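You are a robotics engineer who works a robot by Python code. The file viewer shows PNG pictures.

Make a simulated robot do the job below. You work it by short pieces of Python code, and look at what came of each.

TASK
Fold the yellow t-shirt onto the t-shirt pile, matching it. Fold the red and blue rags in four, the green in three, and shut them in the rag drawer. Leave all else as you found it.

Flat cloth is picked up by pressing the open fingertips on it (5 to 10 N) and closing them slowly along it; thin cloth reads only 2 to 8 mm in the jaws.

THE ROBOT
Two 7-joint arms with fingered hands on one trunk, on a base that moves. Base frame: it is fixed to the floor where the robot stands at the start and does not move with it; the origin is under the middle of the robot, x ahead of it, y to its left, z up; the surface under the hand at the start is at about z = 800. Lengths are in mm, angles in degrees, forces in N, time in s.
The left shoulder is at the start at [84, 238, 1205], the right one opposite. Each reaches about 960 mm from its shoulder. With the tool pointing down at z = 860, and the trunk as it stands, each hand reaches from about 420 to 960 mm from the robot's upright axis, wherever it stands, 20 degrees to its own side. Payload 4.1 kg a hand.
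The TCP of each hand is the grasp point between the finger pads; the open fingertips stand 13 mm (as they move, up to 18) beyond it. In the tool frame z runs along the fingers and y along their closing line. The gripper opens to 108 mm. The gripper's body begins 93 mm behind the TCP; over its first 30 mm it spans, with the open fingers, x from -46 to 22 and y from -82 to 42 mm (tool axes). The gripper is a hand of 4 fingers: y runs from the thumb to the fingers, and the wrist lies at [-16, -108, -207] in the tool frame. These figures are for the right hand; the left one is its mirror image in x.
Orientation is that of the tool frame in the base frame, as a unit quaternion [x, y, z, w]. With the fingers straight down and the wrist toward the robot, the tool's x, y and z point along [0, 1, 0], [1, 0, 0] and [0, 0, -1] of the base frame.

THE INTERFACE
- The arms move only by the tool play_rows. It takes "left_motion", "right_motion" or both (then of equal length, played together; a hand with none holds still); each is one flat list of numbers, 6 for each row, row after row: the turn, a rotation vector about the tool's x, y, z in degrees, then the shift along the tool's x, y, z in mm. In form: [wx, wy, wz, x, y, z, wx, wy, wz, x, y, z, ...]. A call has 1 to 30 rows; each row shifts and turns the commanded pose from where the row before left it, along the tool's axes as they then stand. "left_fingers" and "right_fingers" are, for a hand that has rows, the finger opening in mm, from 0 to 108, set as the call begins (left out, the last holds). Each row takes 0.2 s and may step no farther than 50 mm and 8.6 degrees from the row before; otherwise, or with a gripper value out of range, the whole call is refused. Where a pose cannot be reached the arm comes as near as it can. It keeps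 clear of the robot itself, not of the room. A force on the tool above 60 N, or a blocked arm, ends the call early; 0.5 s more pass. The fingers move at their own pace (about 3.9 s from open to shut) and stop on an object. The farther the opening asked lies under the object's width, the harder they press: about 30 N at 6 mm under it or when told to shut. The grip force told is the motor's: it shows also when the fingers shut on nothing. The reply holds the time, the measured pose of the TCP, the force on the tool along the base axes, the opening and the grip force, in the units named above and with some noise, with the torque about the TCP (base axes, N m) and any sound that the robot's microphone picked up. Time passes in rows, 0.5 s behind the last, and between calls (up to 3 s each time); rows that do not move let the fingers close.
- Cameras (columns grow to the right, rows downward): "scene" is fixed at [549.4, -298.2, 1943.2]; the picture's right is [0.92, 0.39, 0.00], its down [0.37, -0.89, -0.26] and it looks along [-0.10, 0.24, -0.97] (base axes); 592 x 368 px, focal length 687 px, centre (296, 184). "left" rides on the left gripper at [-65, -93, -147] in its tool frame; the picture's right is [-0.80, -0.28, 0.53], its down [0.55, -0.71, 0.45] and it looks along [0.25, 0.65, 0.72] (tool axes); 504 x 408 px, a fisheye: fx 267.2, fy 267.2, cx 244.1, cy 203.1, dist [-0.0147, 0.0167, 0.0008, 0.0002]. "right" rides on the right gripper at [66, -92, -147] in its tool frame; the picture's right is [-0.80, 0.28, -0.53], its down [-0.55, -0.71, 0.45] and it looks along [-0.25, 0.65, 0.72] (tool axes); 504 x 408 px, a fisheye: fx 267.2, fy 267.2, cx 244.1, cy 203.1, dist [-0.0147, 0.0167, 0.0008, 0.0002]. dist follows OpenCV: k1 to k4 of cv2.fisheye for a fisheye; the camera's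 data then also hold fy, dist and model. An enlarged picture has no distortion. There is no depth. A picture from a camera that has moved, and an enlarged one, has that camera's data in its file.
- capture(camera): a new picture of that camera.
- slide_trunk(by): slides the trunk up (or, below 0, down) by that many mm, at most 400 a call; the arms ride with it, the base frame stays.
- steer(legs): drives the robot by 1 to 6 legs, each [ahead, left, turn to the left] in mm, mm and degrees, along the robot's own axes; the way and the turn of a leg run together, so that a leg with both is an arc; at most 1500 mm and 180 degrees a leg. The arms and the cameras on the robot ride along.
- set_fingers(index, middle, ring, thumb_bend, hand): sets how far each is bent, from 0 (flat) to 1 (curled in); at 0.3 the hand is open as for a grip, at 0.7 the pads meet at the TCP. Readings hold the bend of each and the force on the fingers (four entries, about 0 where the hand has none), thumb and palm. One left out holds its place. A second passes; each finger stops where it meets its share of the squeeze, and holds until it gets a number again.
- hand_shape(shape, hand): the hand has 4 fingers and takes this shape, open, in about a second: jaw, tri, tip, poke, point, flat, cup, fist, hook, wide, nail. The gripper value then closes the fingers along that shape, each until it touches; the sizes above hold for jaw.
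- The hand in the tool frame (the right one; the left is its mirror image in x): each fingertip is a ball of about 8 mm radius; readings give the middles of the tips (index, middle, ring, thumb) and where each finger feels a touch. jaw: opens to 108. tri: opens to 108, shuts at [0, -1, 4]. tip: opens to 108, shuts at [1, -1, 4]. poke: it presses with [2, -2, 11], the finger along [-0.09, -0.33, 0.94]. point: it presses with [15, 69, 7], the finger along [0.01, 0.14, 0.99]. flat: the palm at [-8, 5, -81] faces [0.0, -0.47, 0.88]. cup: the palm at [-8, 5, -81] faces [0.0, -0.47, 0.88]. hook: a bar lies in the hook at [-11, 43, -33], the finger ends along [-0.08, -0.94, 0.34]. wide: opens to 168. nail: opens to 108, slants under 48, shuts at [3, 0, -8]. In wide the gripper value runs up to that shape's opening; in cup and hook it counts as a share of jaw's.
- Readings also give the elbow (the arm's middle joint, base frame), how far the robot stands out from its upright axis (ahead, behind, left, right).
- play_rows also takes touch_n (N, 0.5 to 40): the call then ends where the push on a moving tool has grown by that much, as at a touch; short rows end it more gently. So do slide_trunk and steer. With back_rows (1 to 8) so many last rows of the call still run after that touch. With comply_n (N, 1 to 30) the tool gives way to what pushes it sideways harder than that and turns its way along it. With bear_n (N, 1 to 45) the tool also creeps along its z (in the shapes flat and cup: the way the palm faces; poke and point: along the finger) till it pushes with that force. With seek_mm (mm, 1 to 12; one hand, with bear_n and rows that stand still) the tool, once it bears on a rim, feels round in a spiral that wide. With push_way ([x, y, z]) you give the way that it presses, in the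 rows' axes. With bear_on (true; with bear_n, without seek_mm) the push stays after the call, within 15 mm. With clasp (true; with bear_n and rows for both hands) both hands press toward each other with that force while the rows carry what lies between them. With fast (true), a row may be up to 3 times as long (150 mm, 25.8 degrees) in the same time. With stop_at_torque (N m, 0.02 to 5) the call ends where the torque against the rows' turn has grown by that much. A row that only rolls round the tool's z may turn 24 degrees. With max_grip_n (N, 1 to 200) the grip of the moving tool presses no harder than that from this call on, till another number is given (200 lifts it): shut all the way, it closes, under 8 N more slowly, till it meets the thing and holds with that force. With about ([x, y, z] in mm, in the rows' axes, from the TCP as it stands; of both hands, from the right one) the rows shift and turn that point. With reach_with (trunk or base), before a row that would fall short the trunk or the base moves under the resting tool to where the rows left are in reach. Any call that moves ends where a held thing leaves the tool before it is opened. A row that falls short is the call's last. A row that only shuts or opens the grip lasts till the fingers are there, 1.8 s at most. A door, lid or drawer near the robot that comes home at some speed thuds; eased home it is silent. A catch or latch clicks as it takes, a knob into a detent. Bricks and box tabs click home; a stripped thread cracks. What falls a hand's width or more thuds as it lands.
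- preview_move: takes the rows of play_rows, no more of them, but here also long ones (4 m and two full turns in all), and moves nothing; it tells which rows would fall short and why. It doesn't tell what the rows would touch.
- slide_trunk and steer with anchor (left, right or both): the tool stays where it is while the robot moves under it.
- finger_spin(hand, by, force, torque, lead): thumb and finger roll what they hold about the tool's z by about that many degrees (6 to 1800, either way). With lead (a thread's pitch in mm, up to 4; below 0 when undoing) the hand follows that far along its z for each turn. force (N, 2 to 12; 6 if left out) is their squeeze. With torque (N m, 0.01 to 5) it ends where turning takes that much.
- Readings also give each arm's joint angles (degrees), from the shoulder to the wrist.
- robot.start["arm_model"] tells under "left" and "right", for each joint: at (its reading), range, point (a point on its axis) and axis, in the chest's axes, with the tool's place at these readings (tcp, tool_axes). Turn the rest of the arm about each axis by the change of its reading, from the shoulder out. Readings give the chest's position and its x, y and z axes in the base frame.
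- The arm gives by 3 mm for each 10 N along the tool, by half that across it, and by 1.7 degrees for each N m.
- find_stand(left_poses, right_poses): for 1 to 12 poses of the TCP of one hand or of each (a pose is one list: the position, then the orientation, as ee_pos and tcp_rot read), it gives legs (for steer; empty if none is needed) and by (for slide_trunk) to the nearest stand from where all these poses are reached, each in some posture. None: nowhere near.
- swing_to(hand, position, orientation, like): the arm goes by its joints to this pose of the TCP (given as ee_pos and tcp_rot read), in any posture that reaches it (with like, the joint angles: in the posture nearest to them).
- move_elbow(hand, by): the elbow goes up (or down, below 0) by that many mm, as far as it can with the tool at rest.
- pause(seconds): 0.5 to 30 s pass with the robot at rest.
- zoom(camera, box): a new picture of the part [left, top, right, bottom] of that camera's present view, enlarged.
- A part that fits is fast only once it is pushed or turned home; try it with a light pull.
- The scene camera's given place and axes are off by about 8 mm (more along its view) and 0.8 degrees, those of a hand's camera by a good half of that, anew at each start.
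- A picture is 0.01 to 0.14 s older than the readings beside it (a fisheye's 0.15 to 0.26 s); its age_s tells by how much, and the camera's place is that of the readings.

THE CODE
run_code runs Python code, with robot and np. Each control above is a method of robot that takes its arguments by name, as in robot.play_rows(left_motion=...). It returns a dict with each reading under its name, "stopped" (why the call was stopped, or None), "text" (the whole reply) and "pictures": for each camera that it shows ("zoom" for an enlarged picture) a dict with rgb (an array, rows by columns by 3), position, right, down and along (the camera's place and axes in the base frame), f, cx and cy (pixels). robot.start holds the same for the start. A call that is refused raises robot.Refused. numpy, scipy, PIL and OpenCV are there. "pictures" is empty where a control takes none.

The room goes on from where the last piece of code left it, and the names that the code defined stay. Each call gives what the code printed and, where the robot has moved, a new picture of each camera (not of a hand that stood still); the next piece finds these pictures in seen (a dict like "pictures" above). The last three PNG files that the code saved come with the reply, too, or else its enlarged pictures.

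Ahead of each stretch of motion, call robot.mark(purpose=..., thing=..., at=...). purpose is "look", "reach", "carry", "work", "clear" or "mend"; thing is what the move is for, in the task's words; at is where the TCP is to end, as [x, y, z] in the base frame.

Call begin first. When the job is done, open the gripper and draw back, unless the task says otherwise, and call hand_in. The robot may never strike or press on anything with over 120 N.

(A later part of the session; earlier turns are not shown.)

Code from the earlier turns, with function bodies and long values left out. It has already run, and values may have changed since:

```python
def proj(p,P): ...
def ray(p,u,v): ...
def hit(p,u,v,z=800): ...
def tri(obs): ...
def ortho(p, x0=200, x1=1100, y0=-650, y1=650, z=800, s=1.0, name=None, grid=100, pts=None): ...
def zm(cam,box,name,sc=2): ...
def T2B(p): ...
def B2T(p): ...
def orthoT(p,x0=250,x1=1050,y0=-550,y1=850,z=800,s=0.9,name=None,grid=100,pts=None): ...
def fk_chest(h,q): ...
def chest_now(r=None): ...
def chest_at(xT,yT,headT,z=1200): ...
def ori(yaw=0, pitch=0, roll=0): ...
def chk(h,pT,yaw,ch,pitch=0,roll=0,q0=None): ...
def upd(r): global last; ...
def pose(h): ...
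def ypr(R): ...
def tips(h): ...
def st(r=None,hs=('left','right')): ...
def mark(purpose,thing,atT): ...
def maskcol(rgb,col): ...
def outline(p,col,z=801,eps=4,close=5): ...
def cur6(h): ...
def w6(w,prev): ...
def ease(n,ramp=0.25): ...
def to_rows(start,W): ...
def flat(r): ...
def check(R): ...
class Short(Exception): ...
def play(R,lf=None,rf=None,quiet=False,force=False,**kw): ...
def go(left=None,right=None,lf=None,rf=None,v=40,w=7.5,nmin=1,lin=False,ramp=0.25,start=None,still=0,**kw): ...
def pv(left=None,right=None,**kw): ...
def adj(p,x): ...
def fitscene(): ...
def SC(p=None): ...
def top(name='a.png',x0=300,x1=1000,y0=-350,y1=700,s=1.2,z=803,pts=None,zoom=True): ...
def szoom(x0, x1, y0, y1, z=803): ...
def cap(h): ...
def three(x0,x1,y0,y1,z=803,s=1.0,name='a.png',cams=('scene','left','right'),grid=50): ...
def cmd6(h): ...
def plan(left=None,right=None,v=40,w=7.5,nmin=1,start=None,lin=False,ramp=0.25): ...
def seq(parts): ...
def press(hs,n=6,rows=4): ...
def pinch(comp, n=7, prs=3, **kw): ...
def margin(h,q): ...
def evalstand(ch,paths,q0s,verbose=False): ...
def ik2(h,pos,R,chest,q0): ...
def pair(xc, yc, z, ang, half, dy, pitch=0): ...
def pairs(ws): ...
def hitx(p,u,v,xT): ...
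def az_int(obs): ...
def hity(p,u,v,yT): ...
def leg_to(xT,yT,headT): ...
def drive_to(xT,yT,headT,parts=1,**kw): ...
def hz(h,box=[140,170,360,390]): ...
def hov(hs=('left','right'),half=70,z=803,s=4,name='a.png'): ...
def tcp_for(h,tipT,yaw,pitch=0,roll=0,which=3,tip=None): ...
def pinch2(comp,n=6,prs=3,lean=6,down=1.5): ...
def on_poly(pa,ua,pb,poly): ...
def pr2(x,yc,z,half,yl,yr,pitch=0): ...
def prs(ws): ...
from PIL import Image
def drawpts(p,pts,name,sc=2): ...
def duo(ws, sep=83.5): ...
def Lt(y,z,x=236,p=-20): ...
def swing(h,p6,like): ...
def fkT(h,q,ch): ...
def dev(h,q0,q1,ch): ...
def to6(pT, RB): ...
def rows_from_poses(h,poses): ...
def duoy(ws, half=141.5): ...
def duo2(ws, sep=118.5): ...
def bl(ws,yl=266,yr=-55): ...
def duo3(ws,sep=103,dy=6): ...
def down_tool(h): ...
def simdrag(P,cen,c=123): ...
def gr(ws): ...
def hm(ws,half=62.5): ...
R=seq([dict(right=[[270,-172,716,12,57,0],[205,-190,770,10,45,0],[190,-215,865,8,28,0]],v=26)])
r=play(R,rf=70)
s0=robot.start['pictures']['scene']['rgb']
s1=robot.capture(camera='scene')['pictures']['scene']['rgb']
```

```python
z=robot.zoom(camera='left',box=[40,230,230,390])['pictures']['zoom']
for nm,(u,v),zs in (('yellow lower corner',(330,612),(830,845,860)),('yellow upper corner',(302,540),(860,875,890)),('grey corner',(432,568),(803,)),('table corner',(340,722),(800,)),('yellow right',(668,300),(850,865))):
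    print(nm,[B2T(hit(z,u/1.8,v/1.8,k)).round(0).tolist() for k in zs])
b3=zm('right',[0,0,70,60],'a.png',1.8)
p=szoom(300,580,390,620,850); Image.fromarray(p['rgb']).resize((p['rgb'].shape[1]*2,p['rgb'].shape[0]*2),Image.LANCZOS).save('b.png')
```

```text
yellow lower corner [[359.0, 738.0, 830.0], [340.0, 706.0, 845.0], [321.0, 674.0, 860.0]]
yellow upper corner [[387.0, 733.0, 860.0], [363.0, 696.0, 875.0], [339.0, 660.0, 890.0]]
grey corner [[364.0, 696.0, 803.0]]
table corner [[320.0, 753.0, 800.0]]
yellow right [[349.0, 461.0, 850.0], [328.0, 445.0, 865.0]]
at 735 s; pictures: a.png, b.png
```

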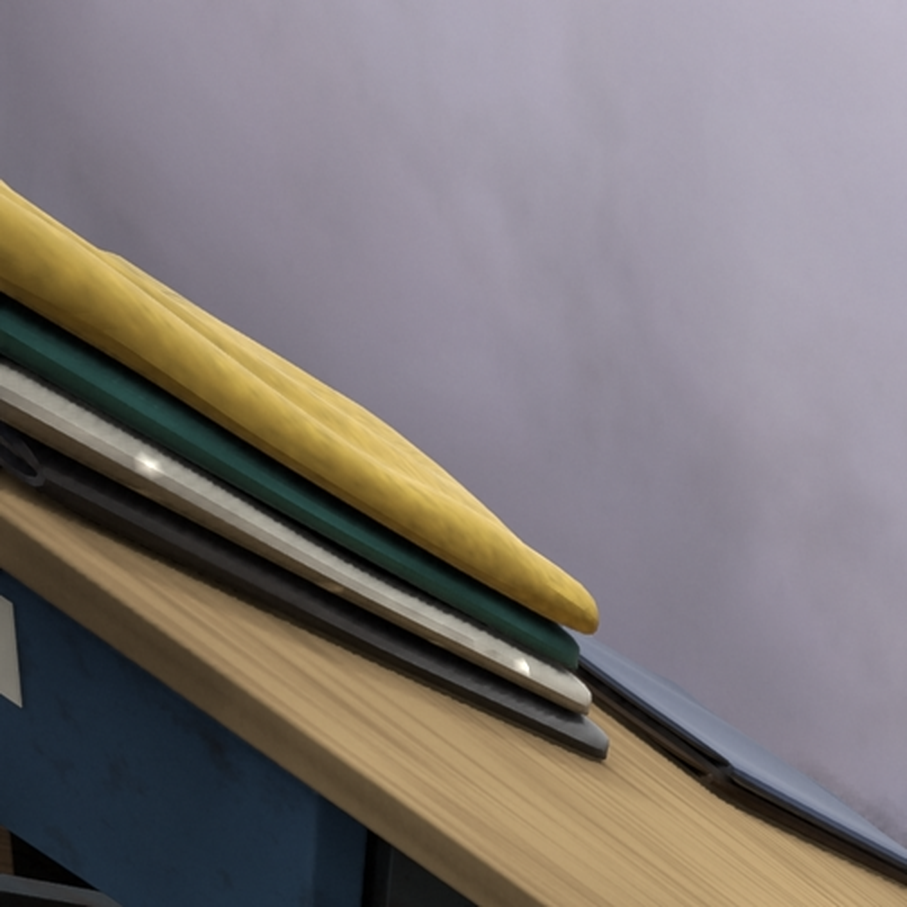

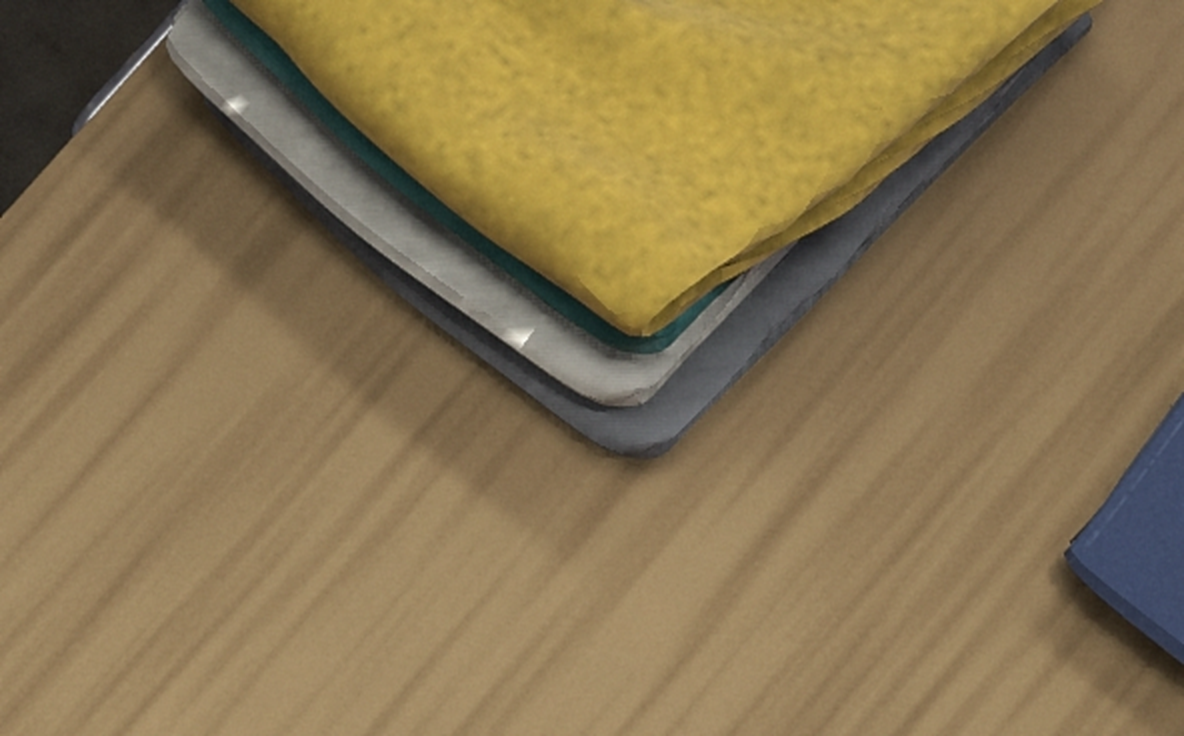

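Request:
hand_in()

```text
Handed in.
```

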